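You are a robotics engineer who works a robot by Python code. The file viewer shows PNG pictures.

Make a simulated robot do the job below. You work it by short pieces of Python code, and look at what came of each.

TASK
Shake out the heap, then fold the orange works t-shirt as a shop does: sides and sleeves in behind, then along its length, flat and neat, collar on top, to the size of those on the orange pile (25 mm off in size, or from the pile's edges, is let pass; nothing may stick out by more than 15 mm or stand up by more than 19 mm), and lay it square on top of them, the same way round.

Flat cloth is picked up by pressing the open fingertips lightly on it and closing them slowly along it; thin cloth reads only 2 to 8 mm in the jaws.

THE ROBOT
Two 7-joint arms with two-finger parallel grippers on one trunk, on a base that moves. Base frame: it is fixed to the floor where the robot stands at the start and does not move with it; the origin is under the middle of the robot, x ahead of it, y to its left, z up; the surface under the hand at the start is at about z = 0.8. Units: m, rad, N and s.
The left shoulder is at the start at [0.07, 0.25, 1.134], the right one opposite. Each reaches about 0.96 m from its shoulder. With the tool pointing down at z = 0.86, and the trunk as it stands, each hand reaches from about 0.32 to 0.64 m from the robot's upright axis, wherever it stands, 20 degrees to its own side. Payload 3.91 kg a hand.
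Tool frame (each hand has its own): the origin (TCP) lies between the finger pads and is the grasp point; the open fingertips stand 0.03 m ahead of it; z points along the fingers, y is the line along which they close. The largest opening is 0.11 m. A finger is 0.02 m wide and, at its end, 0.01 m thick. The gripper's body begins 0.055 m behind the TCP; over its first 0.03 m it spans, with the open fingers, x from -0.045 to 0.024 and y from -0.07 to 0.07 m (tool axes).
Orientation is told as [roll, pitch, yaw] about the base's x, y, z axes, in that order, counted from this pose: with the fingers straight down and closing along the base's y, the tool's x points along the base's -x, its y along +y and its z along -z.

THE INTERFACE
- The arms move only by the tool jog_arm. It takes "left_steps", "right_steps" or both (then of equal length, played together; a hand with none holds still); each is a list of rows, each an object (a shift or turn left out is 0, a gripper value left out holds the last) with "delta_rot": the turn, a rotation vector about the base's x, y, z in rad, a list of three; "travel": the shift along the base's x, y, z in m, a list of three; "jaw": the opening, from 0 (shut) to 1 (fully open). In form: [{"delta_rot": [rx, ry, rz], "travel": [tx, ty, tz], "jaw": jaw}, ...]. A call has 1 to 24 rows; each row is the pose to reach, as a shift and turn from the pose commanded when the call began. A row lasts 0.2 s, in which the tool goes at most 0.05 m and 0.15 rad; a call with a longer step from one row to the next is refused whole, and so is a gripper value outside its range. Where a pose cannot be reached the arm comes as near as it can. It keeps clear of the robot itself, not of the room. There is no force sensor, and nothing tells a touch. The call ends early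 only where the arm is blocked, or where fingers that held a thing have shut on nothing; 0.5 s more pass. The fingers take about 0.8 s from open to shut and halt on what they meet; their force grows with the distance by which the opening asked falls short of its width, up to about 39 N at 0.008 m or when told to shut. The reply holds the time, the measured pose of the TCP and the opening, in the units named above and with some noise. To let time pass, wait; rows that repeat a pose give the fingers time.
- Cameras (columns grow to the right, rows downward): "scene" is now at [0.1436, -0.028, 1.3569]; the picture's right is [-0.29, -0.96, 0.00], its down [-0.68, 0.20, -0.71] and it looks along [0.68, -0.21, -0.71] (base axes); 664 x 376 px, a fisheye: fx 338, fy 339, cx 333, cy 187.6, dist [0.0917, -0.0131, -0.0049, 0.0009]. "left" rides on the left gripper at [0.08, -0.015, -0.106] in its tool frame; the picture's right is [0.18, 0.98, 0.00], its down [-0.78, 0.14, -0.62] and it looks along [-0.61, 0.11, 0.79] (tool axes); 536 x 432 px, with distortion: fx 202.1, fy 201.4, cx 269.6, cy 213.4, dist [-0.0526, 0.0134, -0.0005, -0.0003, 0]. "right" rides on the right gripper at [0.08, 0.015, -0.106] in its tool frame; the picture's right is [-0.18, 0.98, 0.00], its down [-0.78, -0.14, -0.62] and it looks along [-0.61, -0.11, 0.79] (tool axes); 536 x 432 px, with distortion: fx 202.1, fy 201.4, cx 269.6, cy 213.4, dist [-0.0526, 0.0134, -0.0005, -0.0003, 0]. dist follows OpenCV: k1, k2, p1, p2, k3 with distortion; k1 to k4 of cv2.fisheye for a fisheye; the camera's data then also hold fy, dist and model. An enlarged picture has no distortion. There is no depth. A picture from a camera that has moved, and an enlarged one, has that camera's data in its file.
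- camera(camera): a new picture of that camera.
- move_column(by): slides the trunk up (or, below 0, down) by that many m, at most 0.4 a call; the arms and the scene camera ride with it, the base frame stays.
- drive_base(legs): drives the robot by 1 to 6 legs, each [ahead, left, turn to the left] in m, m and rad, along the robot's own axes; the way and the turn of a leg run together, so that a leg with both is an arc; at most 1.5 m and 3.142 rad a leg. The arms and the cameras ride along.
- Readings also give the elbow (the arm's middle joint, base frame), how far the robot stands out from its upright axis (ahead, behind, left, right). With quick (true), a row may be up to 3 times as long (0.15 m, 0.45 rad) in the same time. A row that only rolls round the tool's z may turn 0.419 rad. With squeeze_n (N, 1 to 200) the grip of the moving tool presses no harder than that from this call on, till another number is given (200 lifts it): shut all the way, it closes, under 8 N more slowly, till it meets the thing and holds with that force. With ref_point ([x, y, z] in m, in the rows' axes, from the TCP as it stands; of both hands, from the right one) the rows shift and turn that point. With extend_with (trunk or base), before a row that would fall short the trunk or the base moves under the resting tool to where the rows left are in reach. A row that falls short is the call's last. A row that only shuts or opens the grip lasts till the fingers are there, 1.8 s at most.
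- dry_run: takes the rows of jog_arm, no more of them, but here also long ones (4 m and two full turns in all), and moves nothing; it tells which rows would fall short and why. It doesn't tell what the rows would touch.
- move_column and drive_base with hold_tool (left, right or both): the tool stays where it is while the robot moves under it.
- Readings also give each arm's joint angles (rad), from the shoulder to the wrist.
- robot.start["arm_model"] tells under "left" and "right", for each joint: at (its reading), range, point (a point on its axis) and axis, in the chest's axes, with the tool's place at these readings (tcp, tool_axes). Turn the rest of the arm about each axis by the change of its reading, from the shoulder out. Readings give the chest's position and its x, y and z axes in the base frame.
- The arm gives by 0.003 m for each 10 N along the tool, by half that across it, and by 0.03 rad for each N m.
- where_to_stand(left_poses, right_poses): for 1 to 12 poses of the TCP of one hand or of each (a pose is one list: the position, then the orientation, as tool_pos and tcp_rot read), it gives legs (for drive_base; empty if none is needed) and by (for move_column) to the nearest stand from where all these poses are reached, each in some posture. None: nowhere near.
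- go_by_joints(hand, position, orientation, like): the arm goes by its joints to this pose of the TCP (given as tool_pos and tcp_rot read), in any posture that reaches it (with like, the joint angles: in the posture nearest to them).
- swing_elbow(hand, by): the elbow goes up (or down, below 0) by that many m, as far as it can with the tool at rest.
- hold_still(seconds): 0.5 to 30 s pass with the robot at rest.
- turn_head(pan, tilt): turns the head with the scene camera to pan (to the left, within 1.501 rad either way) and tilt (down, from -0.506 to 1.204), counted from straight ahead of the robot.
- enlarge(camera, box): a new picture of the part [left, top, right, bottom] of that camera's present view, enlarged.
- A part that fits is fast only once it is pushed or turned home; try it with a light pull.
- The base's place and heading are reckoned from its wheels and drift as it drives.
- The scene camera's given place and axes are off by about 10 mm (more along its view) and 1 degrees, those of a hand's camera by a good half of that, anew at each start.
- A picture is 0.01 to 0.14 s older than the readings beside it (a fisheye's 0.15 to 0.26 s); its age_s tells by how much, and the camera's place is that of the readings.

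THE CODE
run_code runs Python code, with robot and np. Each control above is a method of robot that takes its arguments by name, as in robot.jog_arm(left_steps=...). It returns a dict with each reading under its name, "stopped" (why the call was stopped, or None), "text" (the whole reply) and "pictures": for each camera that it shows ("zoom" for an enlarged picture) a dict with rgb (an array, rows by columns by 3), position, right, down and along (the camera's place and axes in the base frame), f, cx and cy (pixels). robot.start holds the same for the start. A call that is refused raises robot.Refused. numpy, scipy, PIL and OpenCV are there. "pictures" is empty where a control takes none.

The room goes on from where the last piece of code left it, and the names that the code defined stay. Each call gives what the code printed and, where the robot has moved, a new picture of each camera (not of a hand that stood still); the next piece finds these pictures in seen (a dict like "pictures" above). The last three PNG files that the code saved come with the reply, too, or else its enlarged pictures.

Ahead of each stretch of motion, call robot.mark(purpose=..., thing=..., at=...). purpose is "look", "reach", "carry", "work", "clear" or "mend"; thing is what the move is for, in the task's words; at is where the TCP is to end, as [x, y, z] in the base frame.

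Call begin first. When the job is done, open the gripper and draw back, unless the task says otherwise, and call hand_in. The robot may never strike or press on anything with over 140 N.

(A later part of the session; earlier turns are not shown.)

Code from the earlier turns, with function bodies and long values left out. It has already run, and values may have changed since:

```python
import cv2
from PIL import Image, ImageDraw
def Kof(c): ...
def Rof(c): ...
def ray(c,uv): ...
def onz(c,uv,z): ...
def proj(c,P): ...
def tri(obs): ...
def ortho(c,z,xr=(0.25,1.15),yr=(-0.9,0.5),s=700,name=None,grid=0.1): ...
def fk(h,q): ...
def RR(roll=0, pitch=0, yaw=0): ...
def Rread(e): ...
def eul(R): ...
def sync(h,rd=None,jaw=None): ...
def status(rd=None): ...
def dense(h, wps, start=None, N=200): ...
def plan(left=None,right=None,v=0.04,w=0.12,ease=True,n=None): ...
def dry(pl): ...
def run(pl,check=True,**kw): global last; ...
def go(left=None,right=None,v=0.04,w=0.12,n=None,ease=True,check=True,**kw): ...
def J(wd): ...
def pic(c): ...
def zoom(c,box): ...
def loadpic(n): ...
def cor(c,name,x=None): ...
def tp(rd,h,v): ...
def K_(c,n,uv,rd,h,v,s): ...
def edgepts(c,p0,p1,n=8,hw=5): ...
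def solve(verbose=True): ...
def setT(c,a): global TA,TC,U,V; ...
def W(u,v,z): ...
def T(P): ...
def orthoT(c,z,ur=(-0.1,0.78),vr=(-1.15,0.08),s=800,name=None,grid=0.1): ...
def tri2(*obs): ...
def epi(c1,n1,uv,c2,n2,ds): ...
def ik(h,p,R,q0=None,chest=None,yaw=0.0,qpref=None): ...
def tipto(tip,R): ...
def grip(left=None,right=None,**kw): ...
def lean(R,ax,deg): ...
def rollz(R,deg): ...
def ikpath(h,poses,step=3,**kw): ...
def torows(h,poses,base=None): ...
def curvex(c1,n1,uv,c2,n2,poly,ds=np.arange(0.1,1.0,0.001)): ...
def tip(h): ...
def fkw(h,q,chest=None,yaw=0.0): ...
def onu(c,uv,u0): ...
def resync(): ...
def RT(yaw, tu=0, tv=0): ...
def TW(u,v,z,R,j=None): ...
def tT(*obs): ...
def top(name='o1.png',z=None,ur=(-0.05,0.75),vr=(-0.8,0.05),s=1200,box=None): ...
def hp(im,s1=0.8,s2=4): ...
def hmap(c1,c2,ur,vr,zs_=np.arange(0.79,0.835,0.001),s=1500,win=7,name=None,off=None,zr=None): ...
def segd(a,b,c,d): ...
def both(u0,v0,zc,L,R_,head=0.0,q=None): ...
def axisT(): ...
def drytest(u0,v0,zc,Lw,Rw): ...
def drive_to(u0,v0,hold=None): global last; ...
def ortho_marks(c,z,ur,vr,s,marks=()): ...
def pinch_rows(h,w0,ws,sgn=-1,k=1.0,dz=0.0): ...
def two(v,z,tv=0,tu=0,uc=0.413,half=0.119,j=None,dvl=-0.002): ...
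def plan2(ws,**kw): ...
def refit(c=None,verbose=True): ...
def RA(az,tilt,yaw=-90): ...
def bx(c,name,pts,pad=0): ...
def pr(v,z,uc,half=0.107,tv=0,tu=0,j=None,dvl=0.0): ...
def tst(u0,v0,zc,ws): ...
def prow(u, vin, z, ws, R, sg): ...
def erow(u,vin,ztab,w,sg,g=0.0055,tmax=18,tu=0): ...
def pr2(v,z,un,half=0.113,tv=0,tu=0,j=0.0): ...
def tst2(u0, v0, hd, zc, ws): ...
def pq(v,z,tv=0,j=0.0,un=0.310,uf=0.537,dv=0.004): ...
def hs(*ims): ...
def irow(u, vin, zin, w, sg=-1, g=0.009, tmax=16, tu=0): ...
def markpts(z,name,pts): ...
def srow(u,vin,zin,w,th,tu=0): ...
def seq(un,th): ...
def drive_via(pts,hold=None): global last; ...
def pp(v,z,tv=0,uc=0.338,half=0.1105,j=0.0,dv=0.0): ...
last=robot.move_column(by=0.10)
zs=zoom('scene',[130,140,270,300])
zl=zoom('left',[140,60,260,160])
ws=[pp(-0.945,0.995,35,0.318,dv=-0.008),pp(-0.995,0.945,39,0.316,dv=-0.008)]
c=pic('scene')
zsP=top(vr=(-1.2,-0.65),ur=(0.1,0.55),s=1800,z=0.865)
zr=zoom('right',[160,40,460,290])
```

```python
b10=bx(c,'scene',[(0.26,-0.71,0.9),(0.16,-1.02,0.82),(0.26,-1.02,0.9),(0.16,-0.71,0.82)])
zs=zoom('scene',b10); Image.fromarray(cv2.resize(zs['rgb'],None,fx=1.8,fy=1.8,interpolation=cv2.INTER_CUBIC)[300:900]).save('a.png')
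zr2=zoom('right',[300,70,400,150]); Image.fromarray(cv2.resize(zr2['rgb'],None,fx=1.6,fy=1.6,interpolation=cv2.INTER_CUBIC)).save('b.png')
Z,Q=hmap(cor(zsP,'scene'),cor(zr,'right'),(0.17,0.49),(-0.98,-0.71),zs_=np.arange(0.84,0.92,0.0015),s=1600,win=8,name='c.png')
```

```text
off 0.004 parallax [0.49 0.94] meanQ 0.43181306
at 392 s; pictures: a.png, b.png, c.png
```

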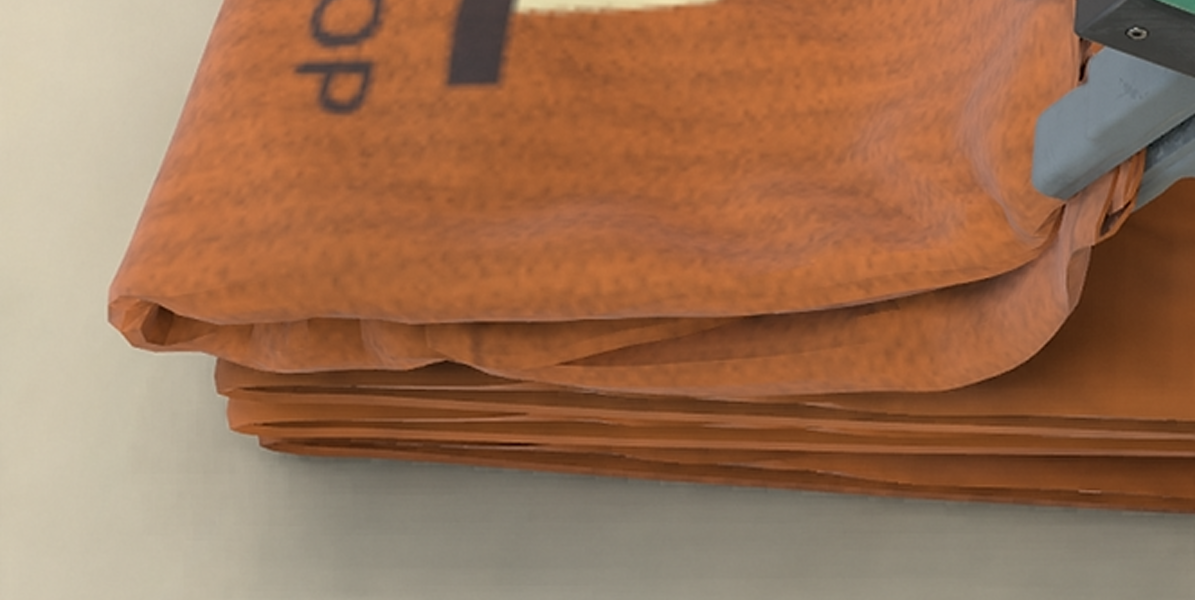

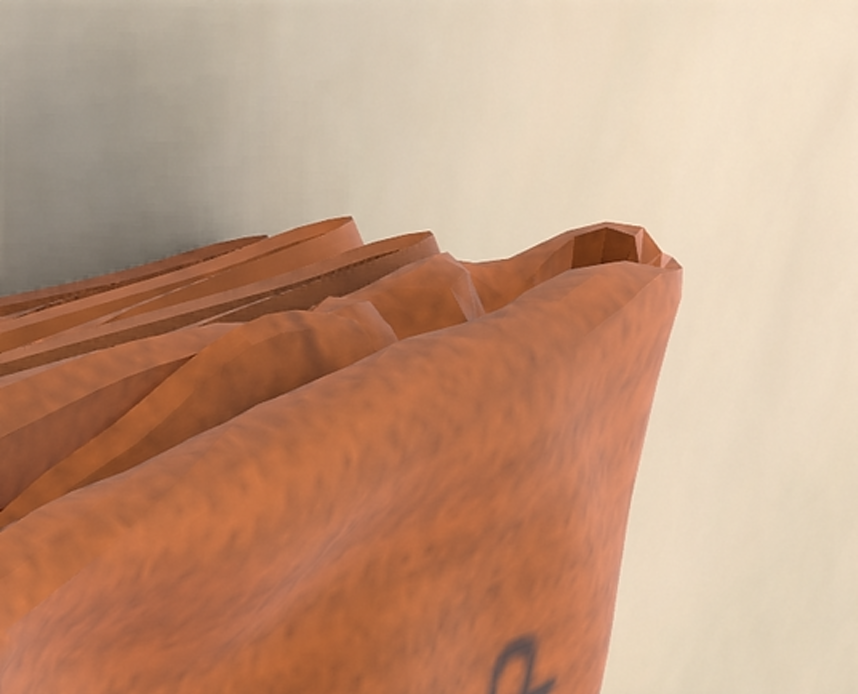

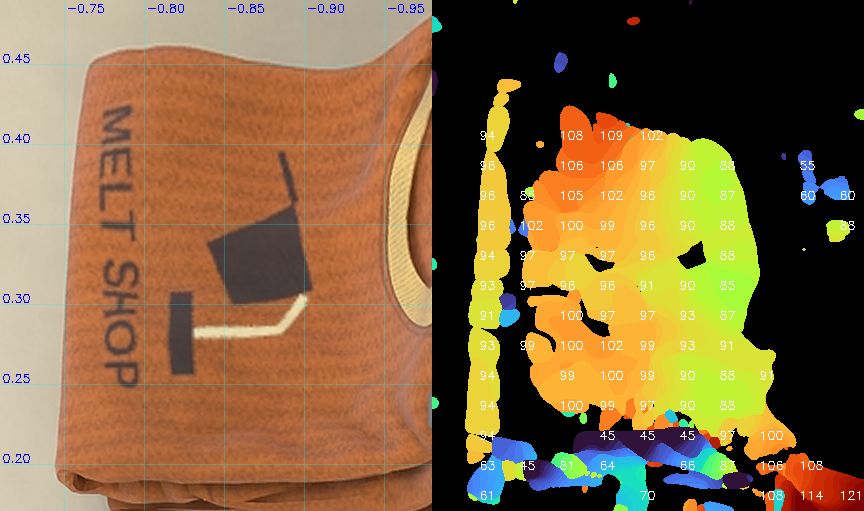

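```python
ws=[pp(-1.028,0.912,42,0.315,dv=-0.009),pp(-1.050,0.874,45,0.314,dv=-0.010)]
run(plan2(ws,v=0.011,w=0.08)); status()
c=pic('scene'); zsP=top(vr=(-1.2,-0.65),ur=(0.1,0.55),s=1800,z=0.875)
b10=bx(c,'scene',[(0.26,-0.72,0.9),(0.16,-1.12,0.82),(0.26,-1.12,0.9),(0.16,-0.72,0.82)])
zs=zoom('scene',b10); Image.fromarray(cv2.resize(zs['rgb'],None,fx=2,fy=2,interpolation=cv2.INTER_CUBIC)[380:950]).save('a.png')
zr=zoom('right',[200,40,500,290])
Z,Q=hmap(cor(zsP,'scene'),cor(zr,'right'),(0.17,0.49),(-1.05,-0.72),zs_=np.arange(0.84,0.92,0.0015),s=1600,win=8,name='c.png')
```

```text
left [ 0.7309 -0.7349  0.8957] rpy [44.9  0.1 -6.3] err mm [ 0.1 -1.8  0.5] rot [-0.002  0.002 -0.001] w 0.007 q [1.456, -0.265, -2.155, 0.834, 1.522, -1.792, 1.117] elb [0.568, -0.569, 1.1989]
right [ 0.5123 -0.7017  0.8963] rpy [45.3  0.  -6.3] err mm [ 0.1 -2.6  1.1] rot [ 0.006 -0.001 -0.001] w 0.0054 q [1.154, 0.721, -1.761, 2.107, -1.955, 0.567, -1.763] elb [0.4001, -1.1812, 1.123]
t 394.9 stopped None base [0.1078, -0.6472, -0.118] chest [0.1121, -0.6444, 1.253]
off 0.004 parallax [1.49 2.41] meanQ 0.35871673
at 396 s; pictures: scene, right, left, o1.png, a.png, c.png
```

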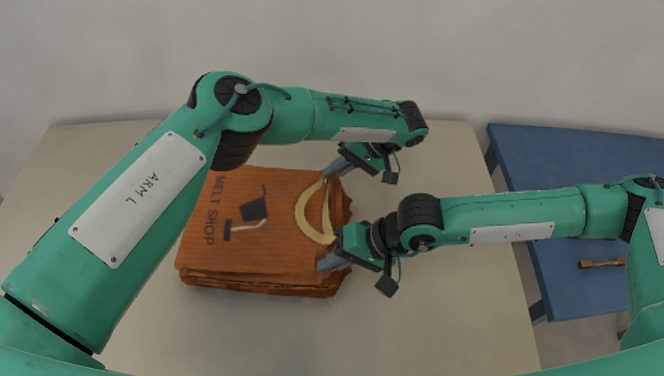

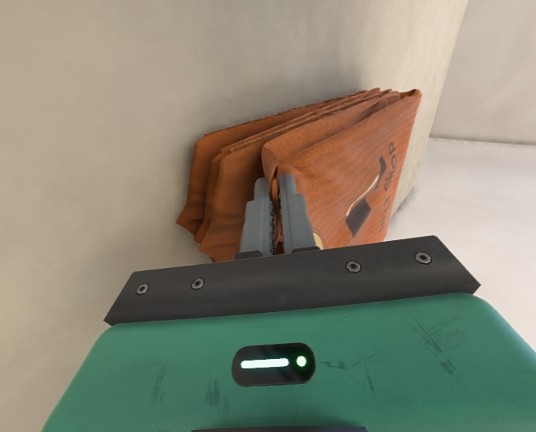

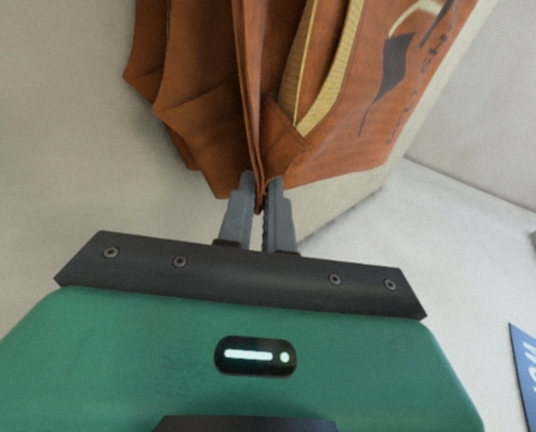

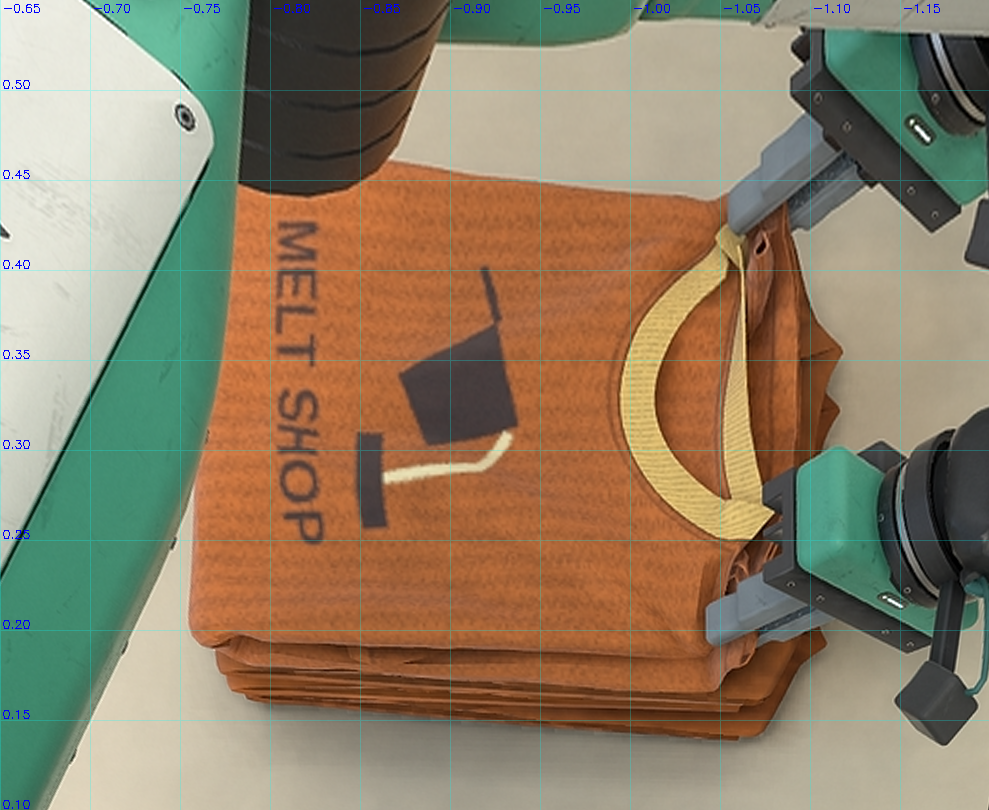

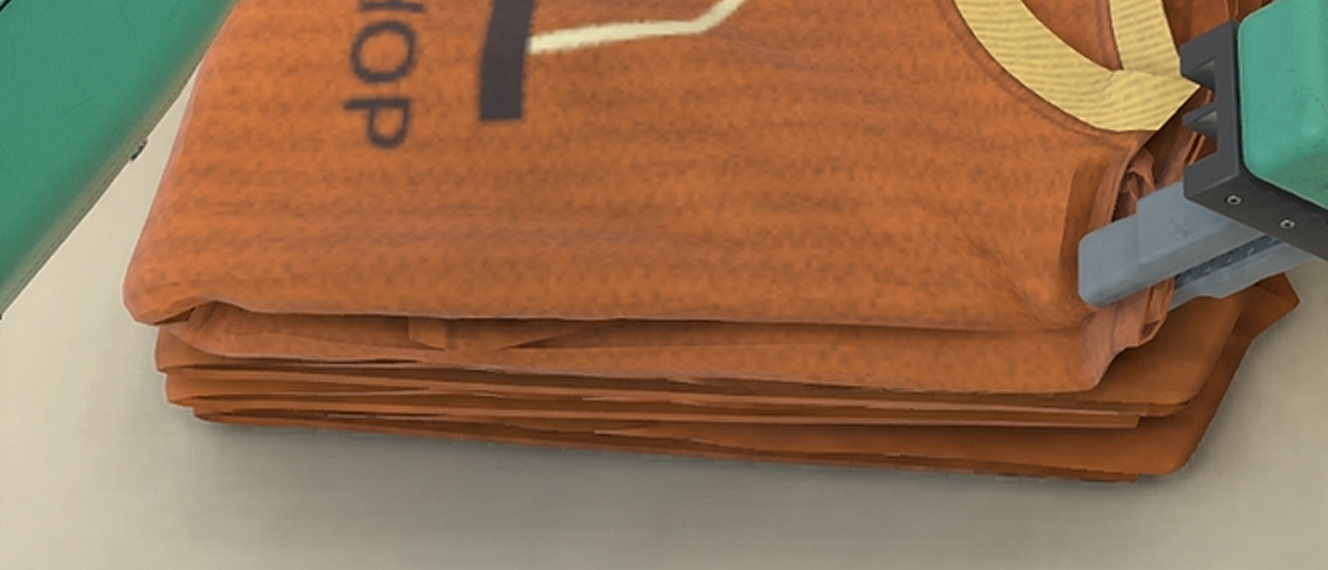

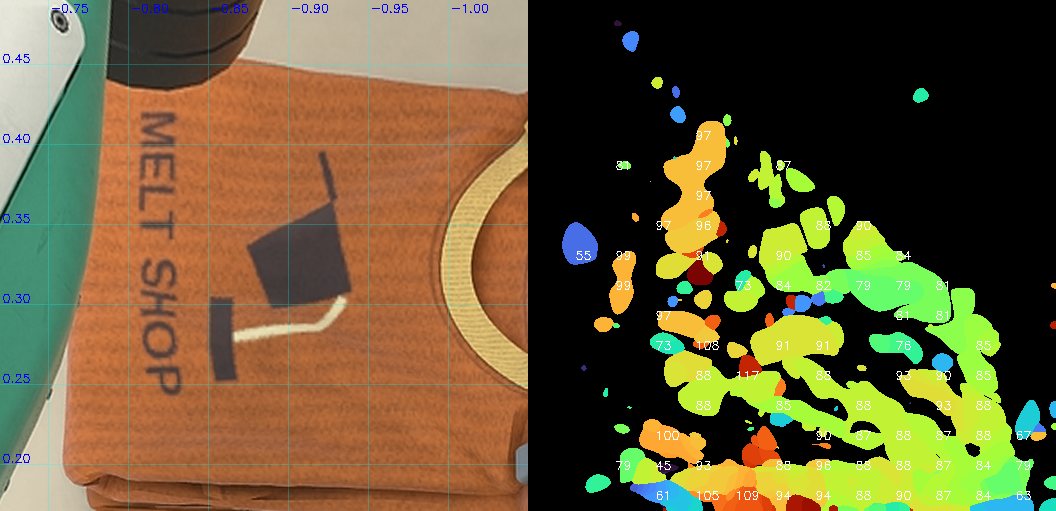

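```python
robot.mark(purpose='clear',thing='orange works t-shirt on the pile',at=list(map(float,pp(-1.10,0.93,35,0.314)[0][0])))
kw=dict(uc=0.314,dv=-0.010)
ws=[pp(-1.050+(w-0.006)*0.354,0.872+(w-0.006)*0.354,45,j=J(w),**kw) for w in (0.014,0.022,0.03,0.03)]
run({'left':[w[0] for w in ws],'right':[w[1] for w in ws]})
c=pic('scene'); b11=bx(c,'scene',[(0.47,-0.97,0.9),(0.15,-1.14,0.84),(0.47,-1.14,0.9),(0.15,-0.97,0.84)])
za=zoom('scene',b11)
run(plan2([pp(-1.062,0.884,45,j=J(0.03),**kw),pp(-1.082,0.893,43,j=J(0.03),**kw),pp(-1.10,0.925,35,j=J(0.03),**kw)],v=0.012,w=0.08)); status()
zb=zoom('scene',b11)
Image.fromarray(hs(za['rgb'],zb['rgb'])).save('a.png')
zsP=top(vr=(-1.2,-0.65),ur=(0.1,0.55),s=1800,z=0.872)
```

```text
left [ 0.7263 -0.7817  0.9499] rpy [35.2 -0.1 -6.3] err mm [ 0.5 -2.9  0.3] rot [ 0.003 -0.002 -0.001] w 0.0301 q [1.543, -0.26, -2.03, 0.885, 1.58, -1.761, 1.134] elb [0.572, -0.5679, 1.2339]
right [ 0.5069 -0.7473  0.9497] rpy [35.1  0.  -6.5] err mm [-0.3 -2.5  0.1] rot [ 0.001 -0.    -0.004] w 0.0304 q [1.311, 0.801, -1.742, 2.231, -1.861, 0.798, -1.712] elb [0.393, -1.2051, 1.1749]
t 398.9 stopped None base [0.1078, -0.6472, -0.118] chest [0.1126, -0.6454, 1.2534]
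at 399 s; pictures: scene, right, left, a.png, o1.png
```

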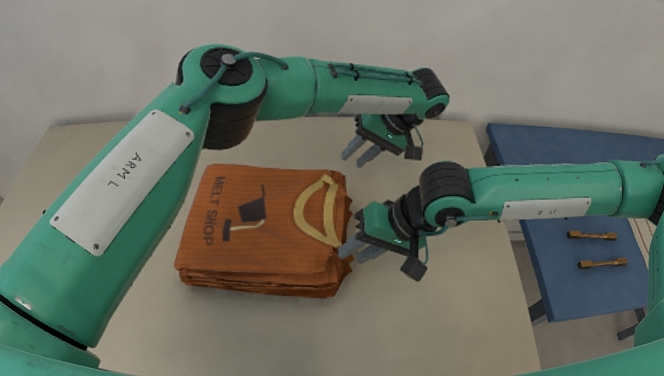

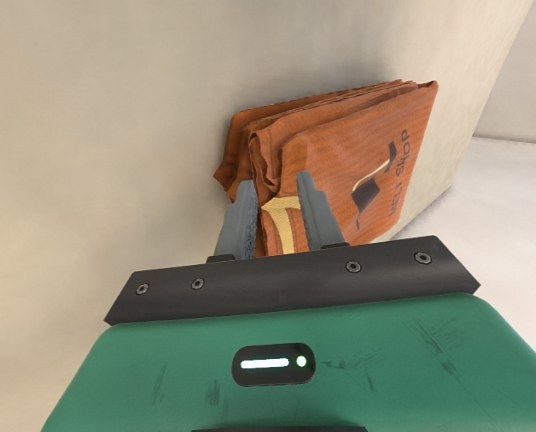

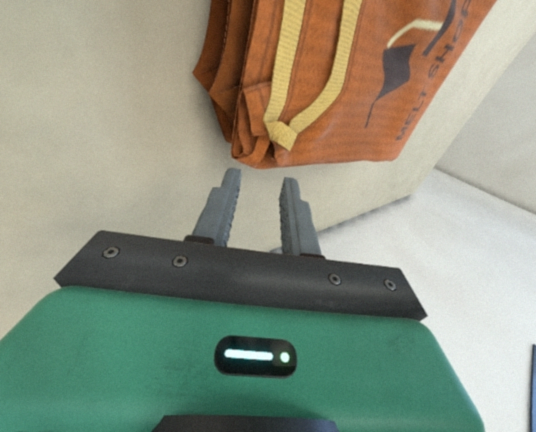

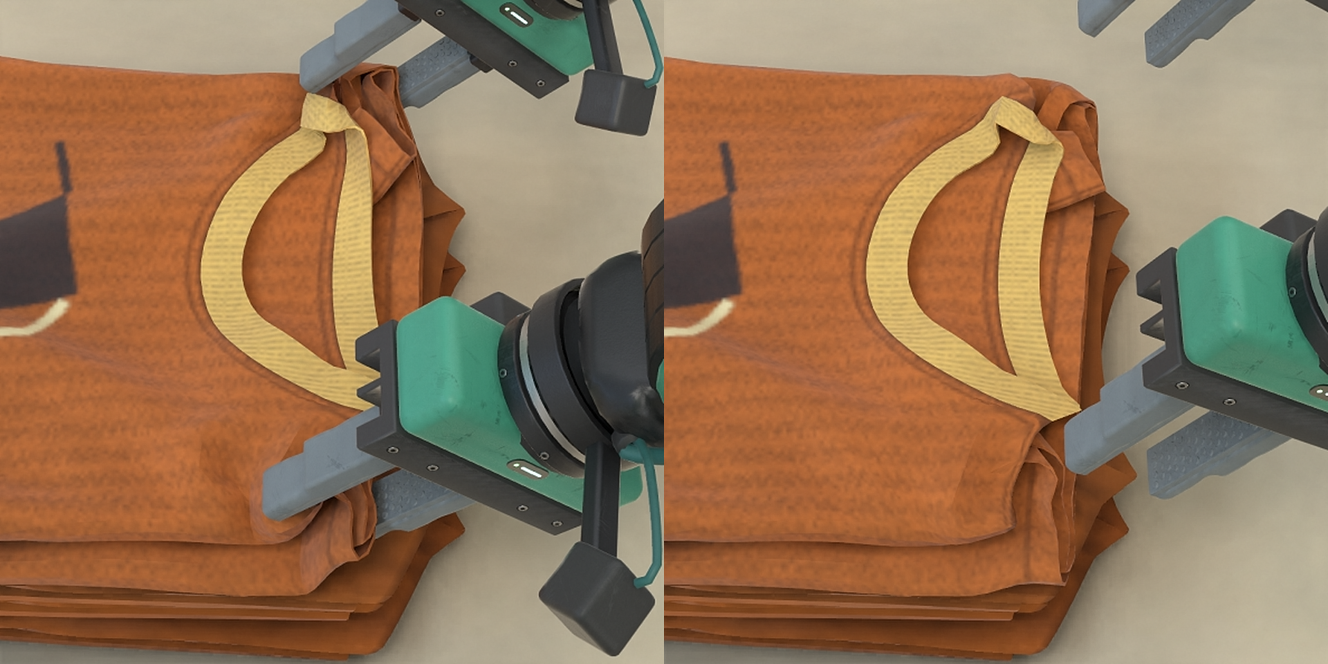

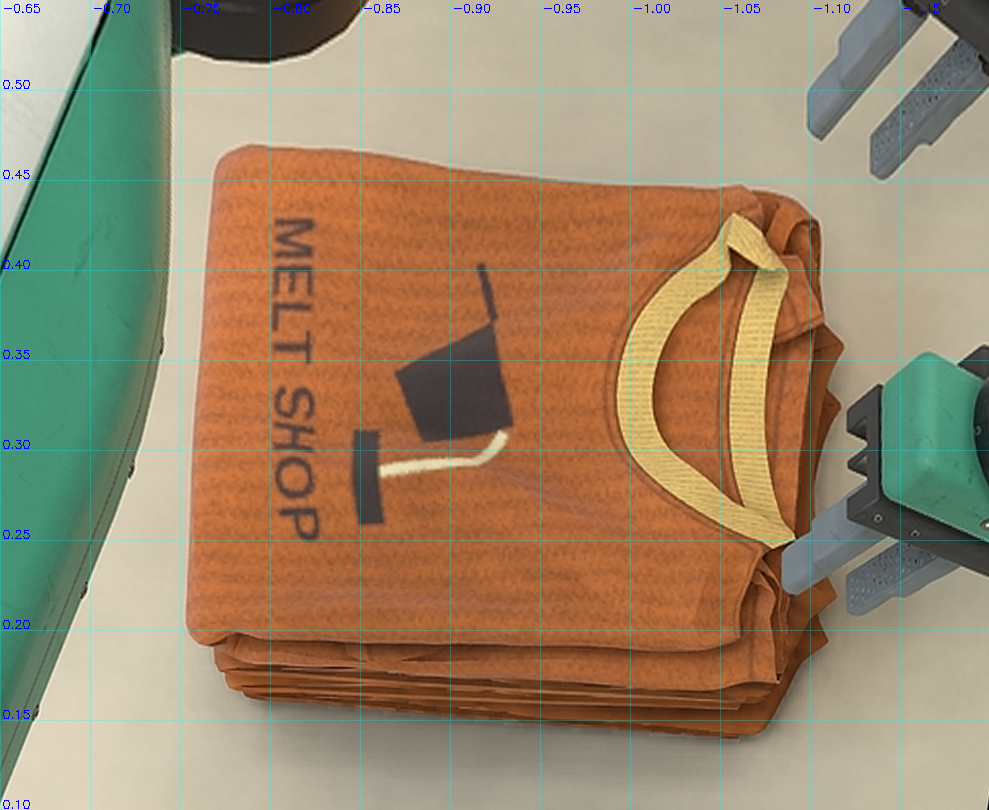

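```python
zl=zoom('left',[210,70,340,190]); zr=zoom('right',[215,105,335,235])
Image.fromarray(cv2.resize(hs(zl['rgb'],zr['rgb']),None,fx=1.4,fy=1.4,interpolation=cv2.INTER_CUBIC)).save('b.png')
c=pic('scene')
zf=zoom('scene',bx(c,'scene',[(0.46,-1.02,0.89),(0.36,-1.12,0.85),(0.46,-1.12,0.89),(0.36,-1.02,0.85)]))
zn=zoom('scene',bx(c,'scene',[(0.27,-1.01,0.89),(0.16,-1.11,0.85),(0.27,-1.11,0.89),(0.16,-1.01,0.85)]))
Image.fromarray(hs(zf['rgb'],zn['rgb'])).save('a.png')
zl2=zoom('left',[190,0,480,200]); zr2=zoom('right',[210,70,450,255])
Z,Q=hmap(cor(zsP,'scene'),cor(zl2,'left'),(0.28,0.48),(-1.12,-0.75),zs_=np.arange(0.845,0.91,0.001),s=1700,win=7,name='c1.png')
Z,Q=hmap(cor(zsP,'scene'),cor(zr2,'right'),(0.16,0.36),(-1.12,-0.75),zs_=np.arange(0.845,0.91,0.001),s=1700,win=7,name='c2.png')
Image.fromarray(np.vstack([np.array(Image.open('c1.png')),np.array(Image.open('c2.png'))])).save('c.png')
Image.open('a.png').save('a.png'); Image.open('b.png').save('b.png')
```

```text
off 0.002 parallax [-0.54  1.49] meanQ 0.5409677
off 0.004 parallax [0.29 1.25] meanQ 0.5707526
at 399 s; pictures: c.png, a.png, b.png
```

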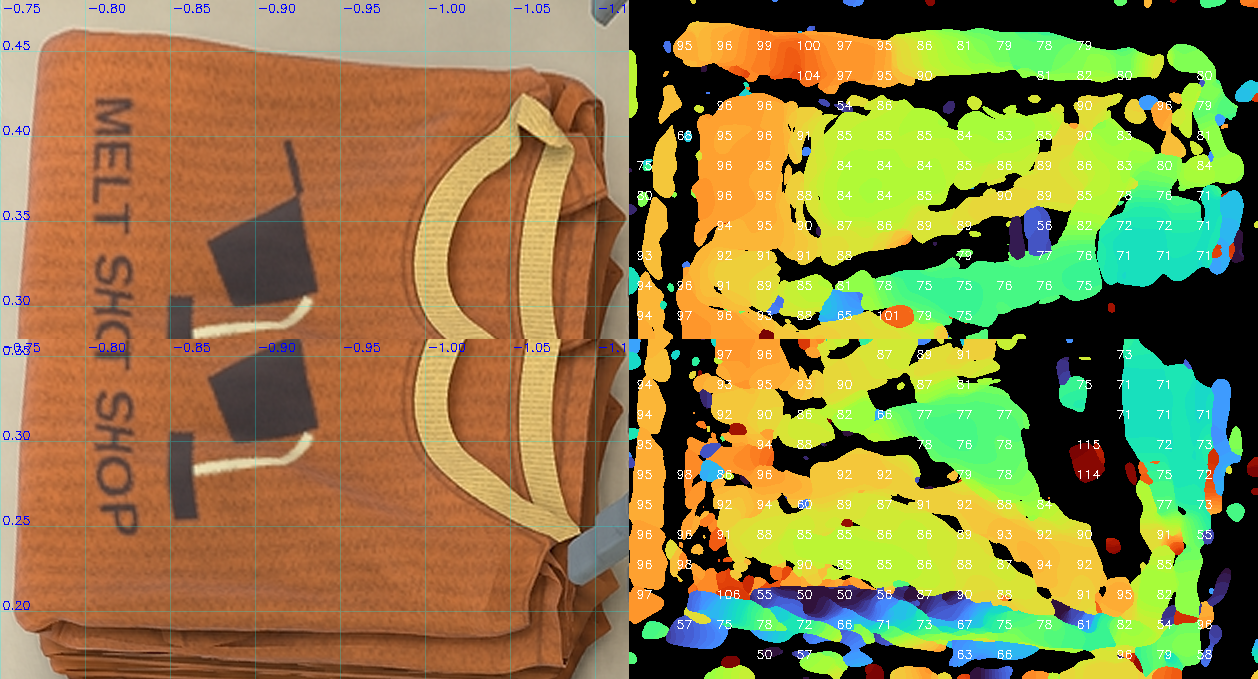

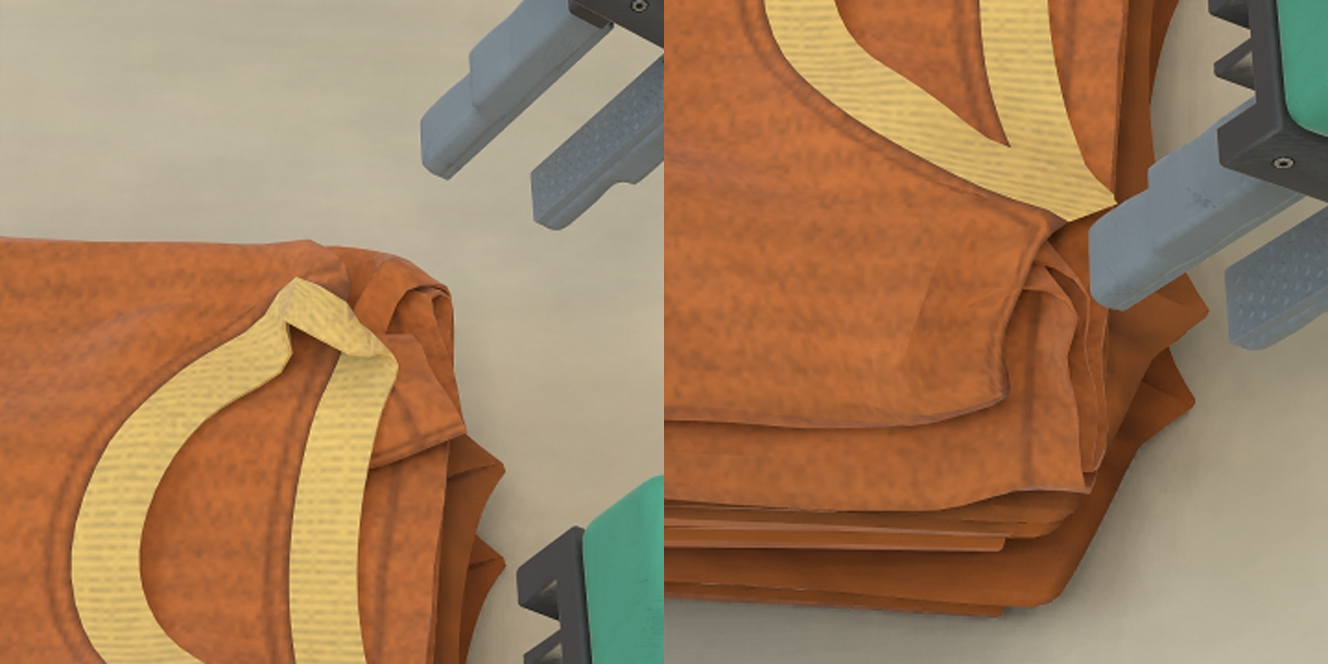

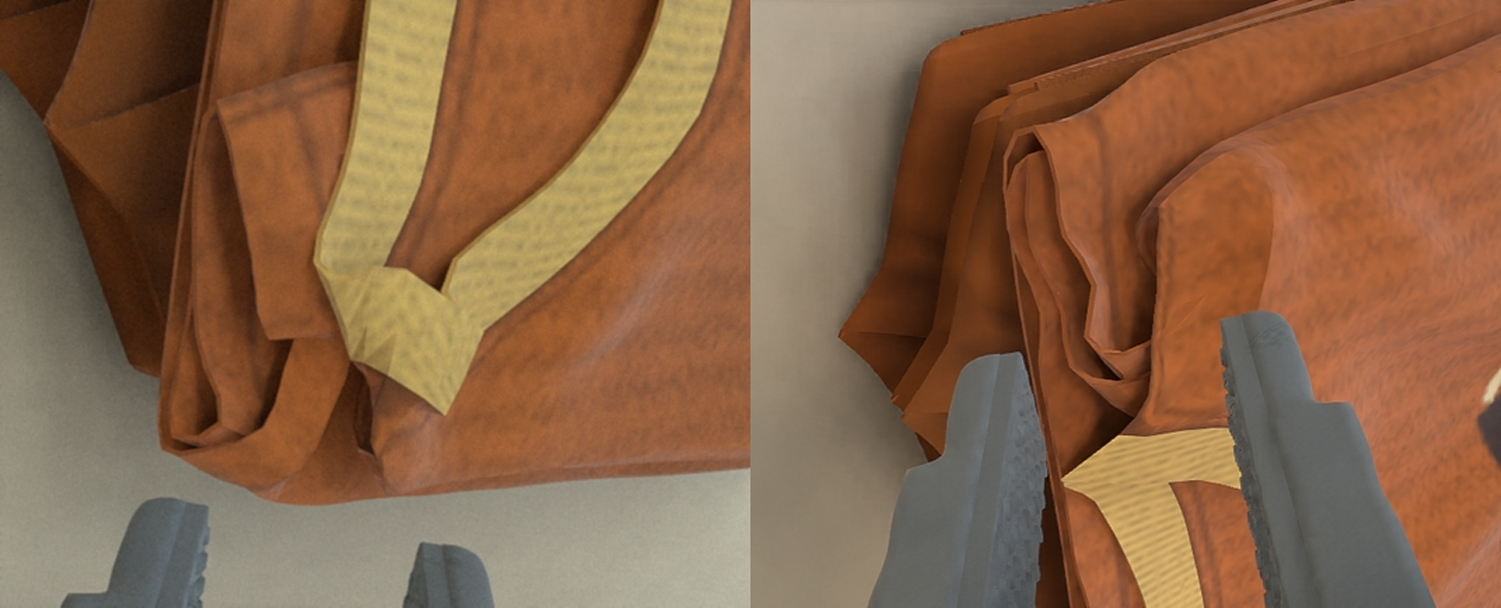

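```python
for n,a_,b_ in [('near corner',(341,397),(289,146)),('near neck',(383,222),(281,300)),('near tip',(453,203),(221,345)),('near hem corner',(424,490),(189,96))]:
    print(n,tT((zn,'scene',a_),(zr,'right',b_)))
for n,a_,b_ in [('far corner',(345,262),(275,343)),('far folded tip',(297,278),(319,296)),('far collar outer',(397,362),(225,187)),('far hem corner',(452,292),(116,314)),('far flap corner',(465,432),(156,74))]:
    print(n,tT((zf,'scene',a_),(zl,'left',b_)))
for tv in (45,55,60):
    print(tv,dry(plan2([pp(-1.08,0.89,tv,0.32,0.103,J(0.03)),pp(-1.045,0.88,tv,0.32,0.103,J(0.03)),pp(-1.09,0.88,tv,0.32,0.103,J(0.03)),pp(-1.12,0.89,tv,0.32,0.103,J(0.03))]))[:200])
    print('   at -1.15:',tst2(-0.204,-1.15,0,1.253,[pp(-1.08,0.89,tv,0.32,0.103,J(0.03)),pp(-1.045,0.88,tv,0.32,0.103,J(0.03)),pp(-1.09,0.88,tv,0.32,0.103,J(0.03)),pp(-1.12,0.89,tv,0.32,0.103,J(0.03))]))
```

```text
near corner (array([ 0.1942, -1.0619,  0.8805]), [[0.0, -7.9], [-2.4, -6.5]])
near neck (array([ 0.242 , -1.0737,  0.8809]), [[1.5, -4.9], [-0.6, -4.1]])
near tip (array([ 0.2538, -1.0933,  0.8699]), [[2.9, -7.2], [-0.5, -6.1]])
near hem corner (array([ 0.1758, -1.0823,  0.865 ]), [[-1.4, -7.7], [-3.7, -6.4]])
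far corner (array([ 0.4266, -1.0721,  0.8905]), [[-2.6, -11.9], [-5.1, -12.8]])
far folded tip (array([ 0.4169, -1.0579,  0.8907]), [[-0.9, -3.2], [-1.4, -3.4]])
far collar outer (array([ 0.3918, -1.0877,  0.8805]), [[-1.2, -2.3], [-1.8, -3.0]])
far hem corner (array([ 0.4294, -1.1066,  0.8664]), [[-0.1, -0.3], [-0.2, -0.3]])
far flap corner (array([ 0.3702, -1.1068,  0.875 ]), [[-3.3, -4.3], [-5.1, -7.0]])
45 every row is in reach
   at -1.15: every row is in reach
55 left hand would fall short: row 6, 7 (row 6: joint 2, 6 at its end (1 is at the shoulder); short by 0.024 m and 0.0 rad; no clear posture reaches the last pose from here; it does with the base 0.1 m a
   at -1.15: every row is in reach
60 left hand would fall short: row 4, 6, 7, 8 (row 4: joint 2, 6 at its end (1 is at the shoulder); short by 0.005 m and 0.052 rad; no clear posture reaches the last pose from here; it does with the base
   at -1.15: every row is in reach
at 399 s; pictures: scene
```

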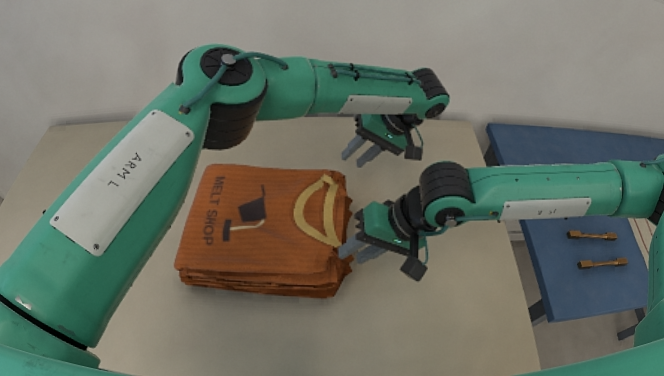

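```python
def lowtip(h,w):
    p=np.array(last[h+'_tool_pos']);R=Rread(last[h+'_tcp_rot']); return T(p+R[:,2]*0.03-R[:,1]*w/2+R[:,0]*0.01)[0]
print('right told',lowtip('right',0.0304),'seen',tT((zn,'scene',(564,335)),(zr,'right',(193,254))))
print('left told',lowtip('left',0.0301),'seen',tT((zf,'scene',(532,218)),(zl,'left',(208/1.4,506/1.4))))
```

```text
right told [ 0.19349662 -1.11492196  0.9164125 ] seen (array([ 0.1928, -1.1161,  0.9166]), [[0.7, -5.1], [-1.6, -5.4]])
left told [ 0.41539058 -1.12505437  0.91668864] seen (array([ 0.4134, -1.1276,  0.9201]), [[-0.1, -0.3], [-0.2, -0.4]])
at 399 s; pictures: none, as the robot has not moved
```

```python
def lrow(u,v,z,w,a=45,jaw=None):
    ww=max(w,0.005); s,c_=np.sin(np.radians(a)),np.cos(np.radians(a))
    return TW(u,v+0.0025+ww/2*c_,z+ww/2*s,RT(0,0,a),(J(w) if w>0 else 0.0))
robot.mark(purpose='mend',thing='shoulders of the orange works t-shirt (draw the upper half over the hem)',at=list(map(float,lrow(0.421,-1.056,0.866,0.045)[0])))
go(left=[lrow(0.421,-1.086,0.895,0.045,43),lrow(0.421,-1.081,0.868,0.045)],right=[lrow(0.208,-1.079,0.89,0.045,43),lrow(0.208,-1.074,0.864,0.045)],v=0.012,w=0.08)
z1=zoom('left',[190,110,330,240]); z2=zoom('right',[200,120,340,250])
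go(left=[lrow(0.421,-1.057,0.867,0.045)],right=[lrow(0.208,-1.050,0.863,0.045)],v=0.008); status()
z3=zoom('left',[190,110,330,240]); z4=zoom('right',[200,120,340,250])
Image.fromarray(np.vstack([hs(z1['rgb'],z2['rgb']),hs(z3['rgb'],z4['rgb'])])).save('b.png')
c=pic('scene')
zf=zoom('scene',bx(c,'scene',[(0.46,-1.01,0.90),(0.36,-1.12,0.85),(0.46,-1.12,0.90),(0.36,-1.01,0.85)]))
zn=zoom('scene',bx(c,'scene',[(0.27,-1.0,0.90),(0.16,-1.11,0.85),(0.27,-1.11,0.90),(0.16,-1.0,0.85)]))
Image.fromarray(hs(zf['rgb'],zn['rgb'])).save('a.png')
```

```text
left [ 0.729  -0.7153  0.9055] rpy [45.1 -0.1 -6.4] err mm [-0.7 -3.9  1.4] rot [ 0.001 -0.002 -0.003] w 0.0451 q [1.492, -0.197, -2.14, 0.949, 1.517, -1.796, 1.157] elb [0.5798, -0.5441, 1.2111]
right [ 0.5187 -0.6865  0.9066] rpy [44.6 -0.3 -6.4] err mm [ 0.  -5.3  6.5] rot [-0.008 -0.004 -0.003] w 0.0448 q [1.164, 0.675, -1.735, 2.098, -1.972, 0.613, -1.712] elb [0.4131, -1.168, 1.121]
t 402.3 stopped None base [0.1078, -0.6473, -0.118] chest [0.111, -0.6461, 1.2524]
at 403 s; pictures: scene, right, left, b.png, a.png
```

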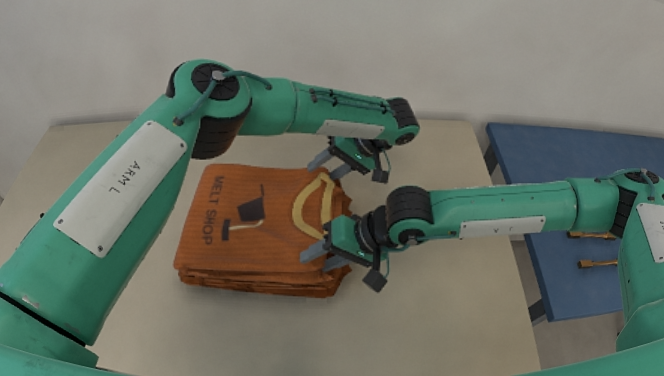

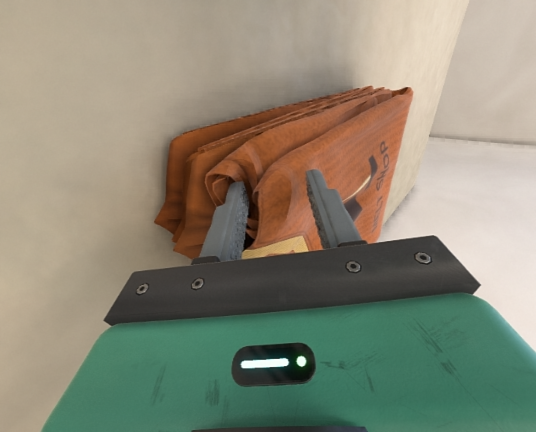

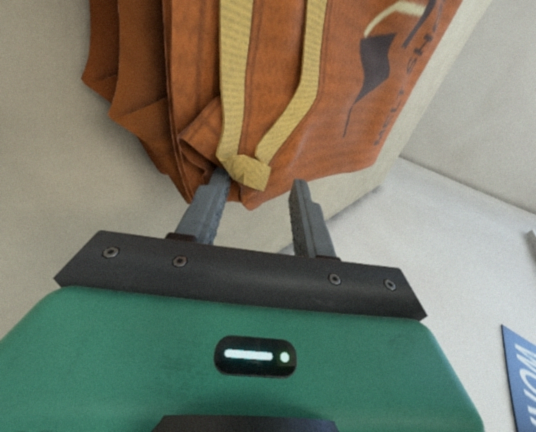

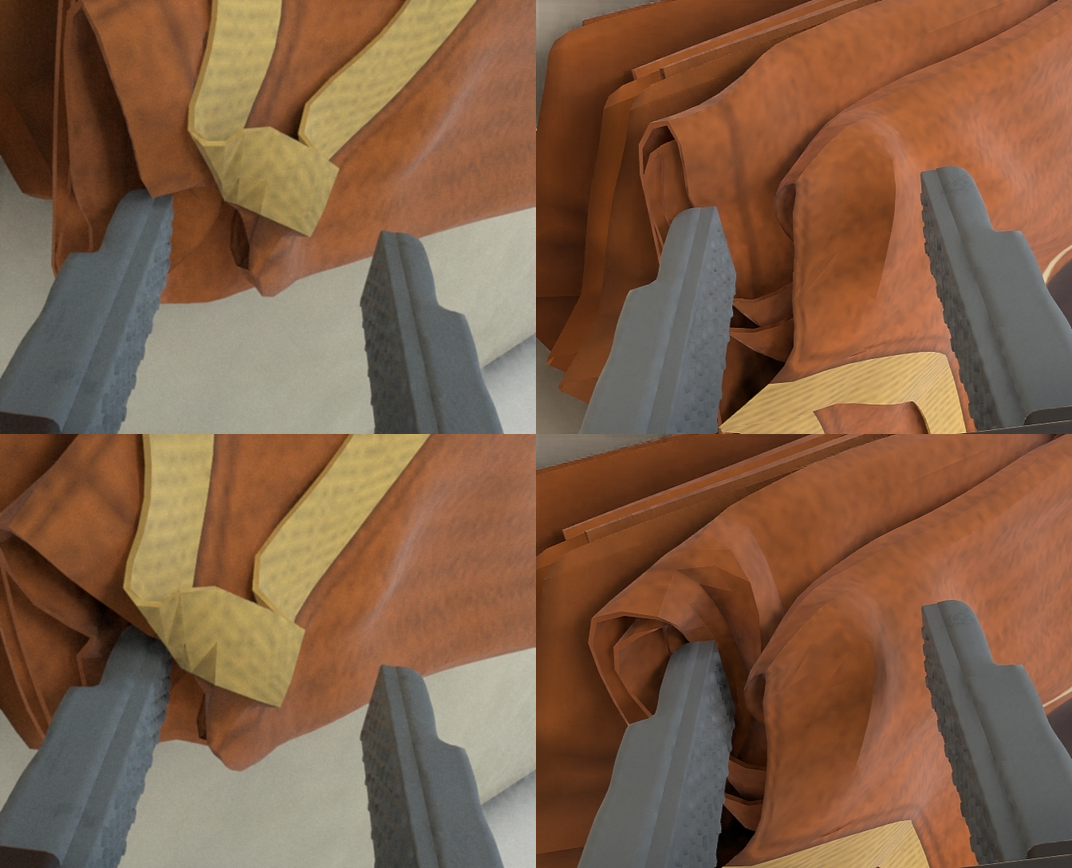

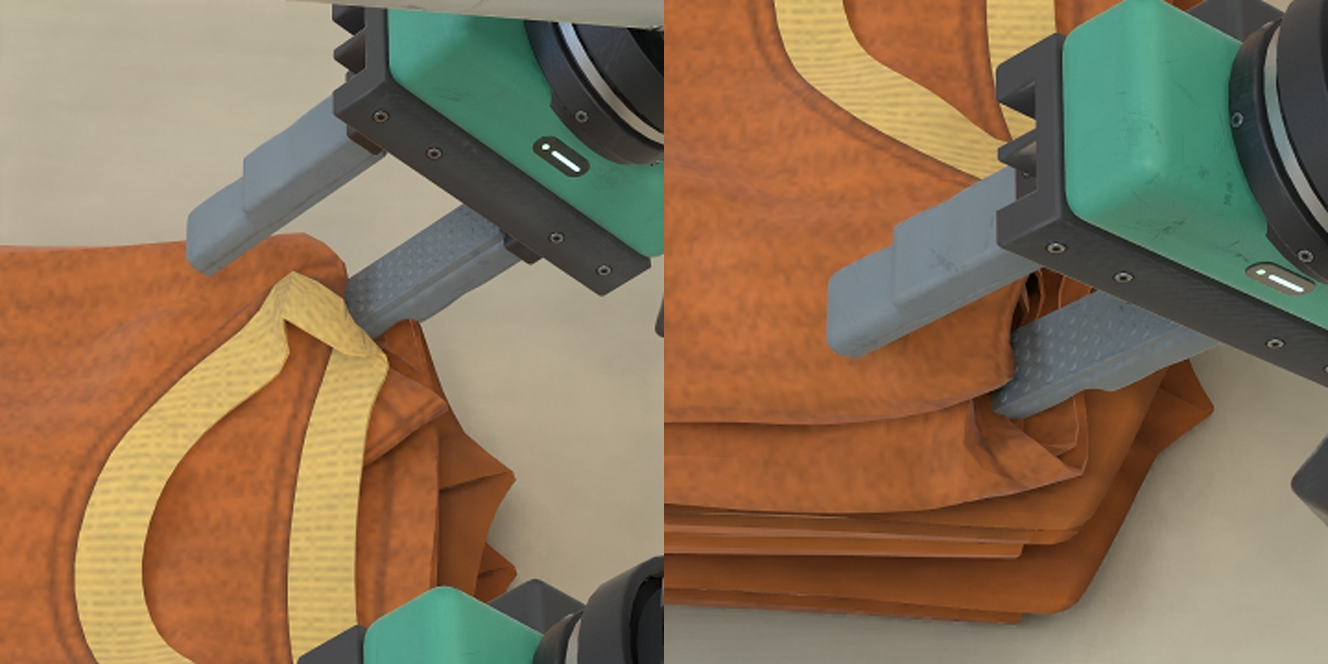

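```python
go(left=[lrow(0.421,-1.052,0.870,0.045)],right=[lrow(0.208,-1.046,0.871,0.045)],v=0.008); status()
ws=(0.036,0.027,0.019,0.012,0.006,0,0,0,0)
run({'left':[lrow(0.421,-1.052,0.871,w) for w in ws],'right':[lrow(0.208,-1.046,0.872,w) for w in ws]}); status()
z3=zoom('left',[190,110,330,240]); z4=zoom('right',[200,120,340,250])
Image.fromarray(hs(z3['rgb'],z4['rgb'])).save('b.png')
zf=zoom('scene',bx(c,'scene',[(0.46,-1.01,0.90),(0.36,-1.12,0.85),(0.46,-1.12,0.90),(0.36,-1.01,0.85)]))
zn=zoom('scene',bx(c,'scene',[(0.27,-1.0,0.90),(0.16,-1.11,0.85),(0.27,-1.11,0.90),(0.16,-1.0,0.85)]))
Image.fromarray(hs(zf['rgb'],zn['rgb'])).save('a.png')
```

```text
left [ 0.7301 -0.7087  0.908 ] rpy [45.2 -0.1 -6.4] err mm [-0.1 -2.3  0.9] rot [ 0.003 -0.002 -0.003] w 0.0451 q [1.501, -0.182, -2.138, 0.976, 1.517, -1.799, 1.166] elb [0.5821, -0.538, 1.2148]
right [ 0.5193 -0.6795  0.9086] rpy [44.9  0.  -6.3] err mm [ 0.2 -2.2  0.5] rot [-0.001  0.    -0.001] w 0.0454 q [1.161, 0.663, -1.728, 2.1, -1.977, 0.616, -1.698] elb [0.4159, -1.1641, 1.1189]
t 408.1 stopped None base [0.1078, -0.6472, -0.118] chest [0.1125, -0.6449, 1.2525]
left [ 0.7288 -0.7223  0.8957] rpy [45.3  0.1 -6.2] err mm [ 0.1 -1.8  1.7] rot [0.005 0.001 0.001] w 0.0042 q [1.475, -0.234, -2.168, 0.894, 1.534, -1.785, 1.143] elb [0.5742, -0.5569, 1.205]
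right [ 0.5175 -0.6937  0.895 ] rpy [45.2  0.2 -6.3] err mm [-0.1 -2.4  0. ] rot [ 0.004  0.004 -0.001] w 0.007 q [1.159, 0.695, -1.761, 2.087, -1.951, 0.571, -1.754] elb [0.4071, -1.1741, 1.1211]
t 415.2 stopped None base [0.1078, -0.6472, -0.118] chest [0.112, -0.6446, 1.2526]
at 415 s; pictures: scene, right, left, b.png, a.png
```

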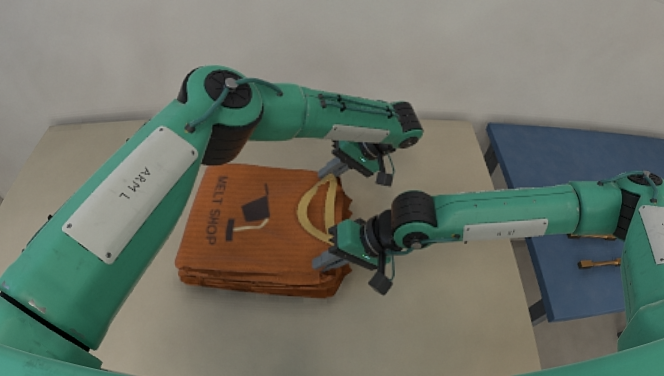

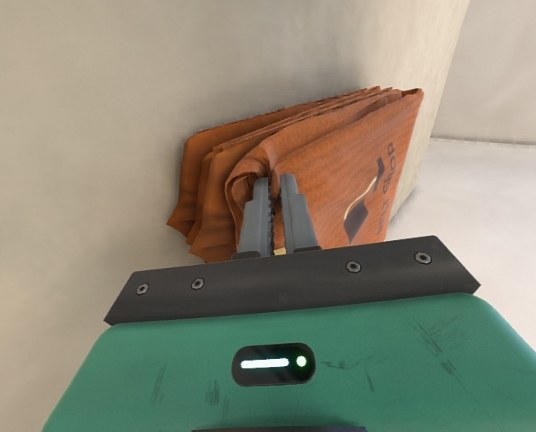

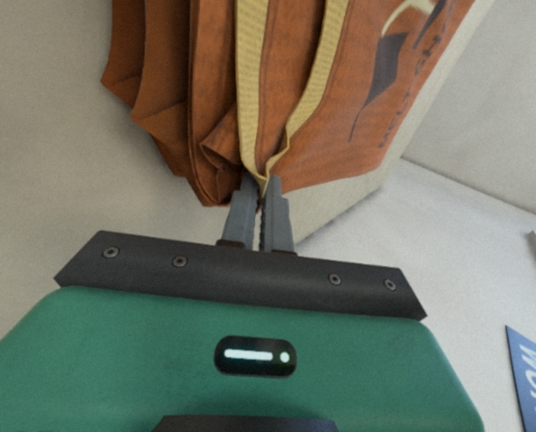

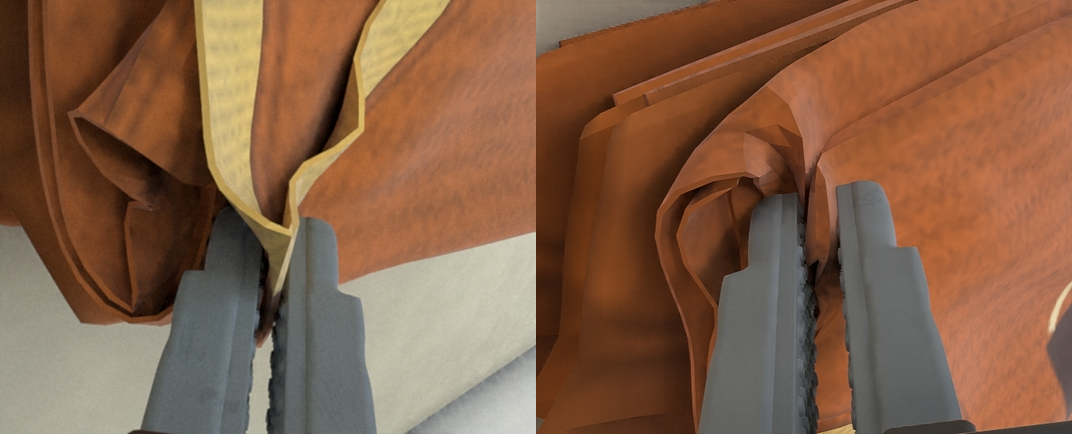

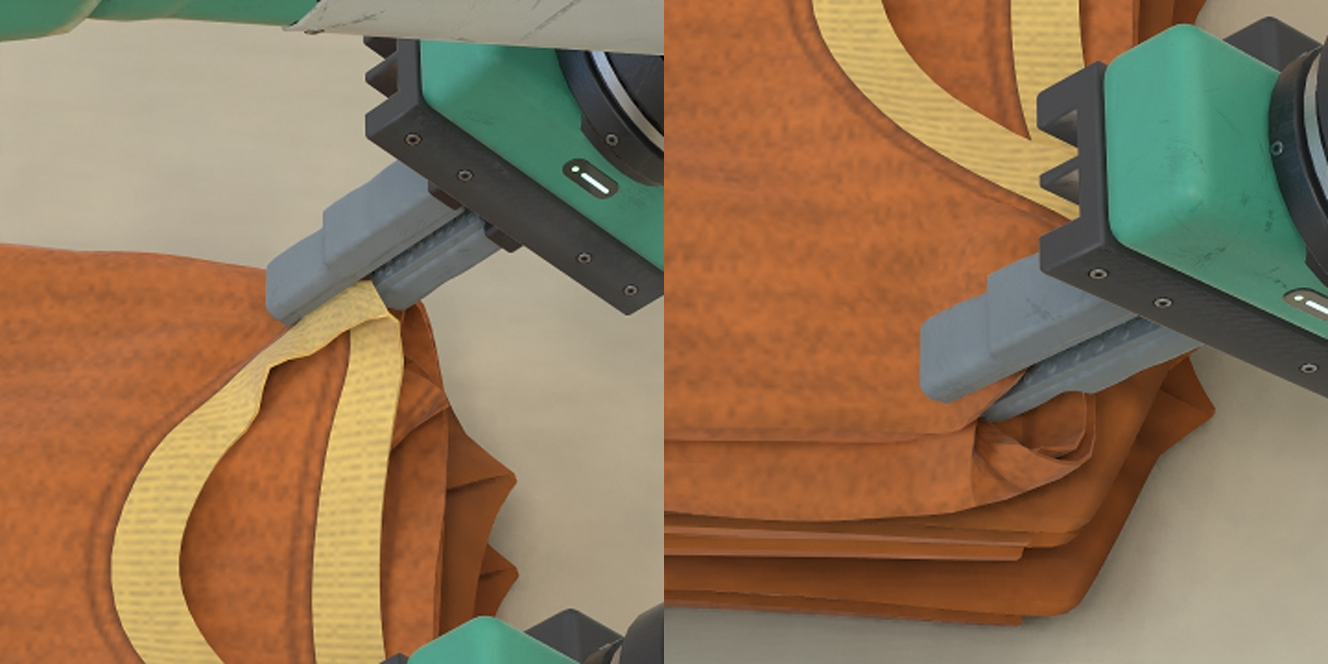

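```python
go(left=[lrow(0.421,-1.072,0.873,0),lrow(0.422,-1.082,0.881,0)],right=[lrow(0.207,-1.066,0.872,0),lrow(0.206,-1.075,0.880,0)],v=0.006); status()
z3=zoom('left',[170,90,330,240]); z4=zoom('right',[180,100,340,250])
Image.fromarray(hs(z3['rgb'],z4['rgb'])).save('b.png')
zsP=top(vr=(-1.2,-0.65),ur=(0.1,0.55),s=1800,z=0.878)
```

```text
left [ 0.7264 -0.7524  0.9043] rpy [45.   0.1 -6.2] err mm [ 0.  -2.   0.3] rot [-0.     0.002  0.001] w 0.0038 q [1.457, -0.302, -2.147, 0.794, 1.531, -1.815, 1.108] elb [0.561, -0.5819, 1.199]
right [ 0.512  -0.7217  0.9028] rpy [45.2  0.2 -6.2] err mm [-0.4 -1.8 -0.2] rot [0.004 0.004 0.001] w 0.0048 q [1.18, 0.773, -1.77, 2.126, -1.883, 0.56, -1.831] elb [0.3889, -1.196, 1.1351]
t 418.7 stopped None base [0.1078, -0.6472, -0.118] chest [0.1124, -0.6451, 1.2526]
at 419 s; pictures: scene, right, left, b.png, o1.png
```

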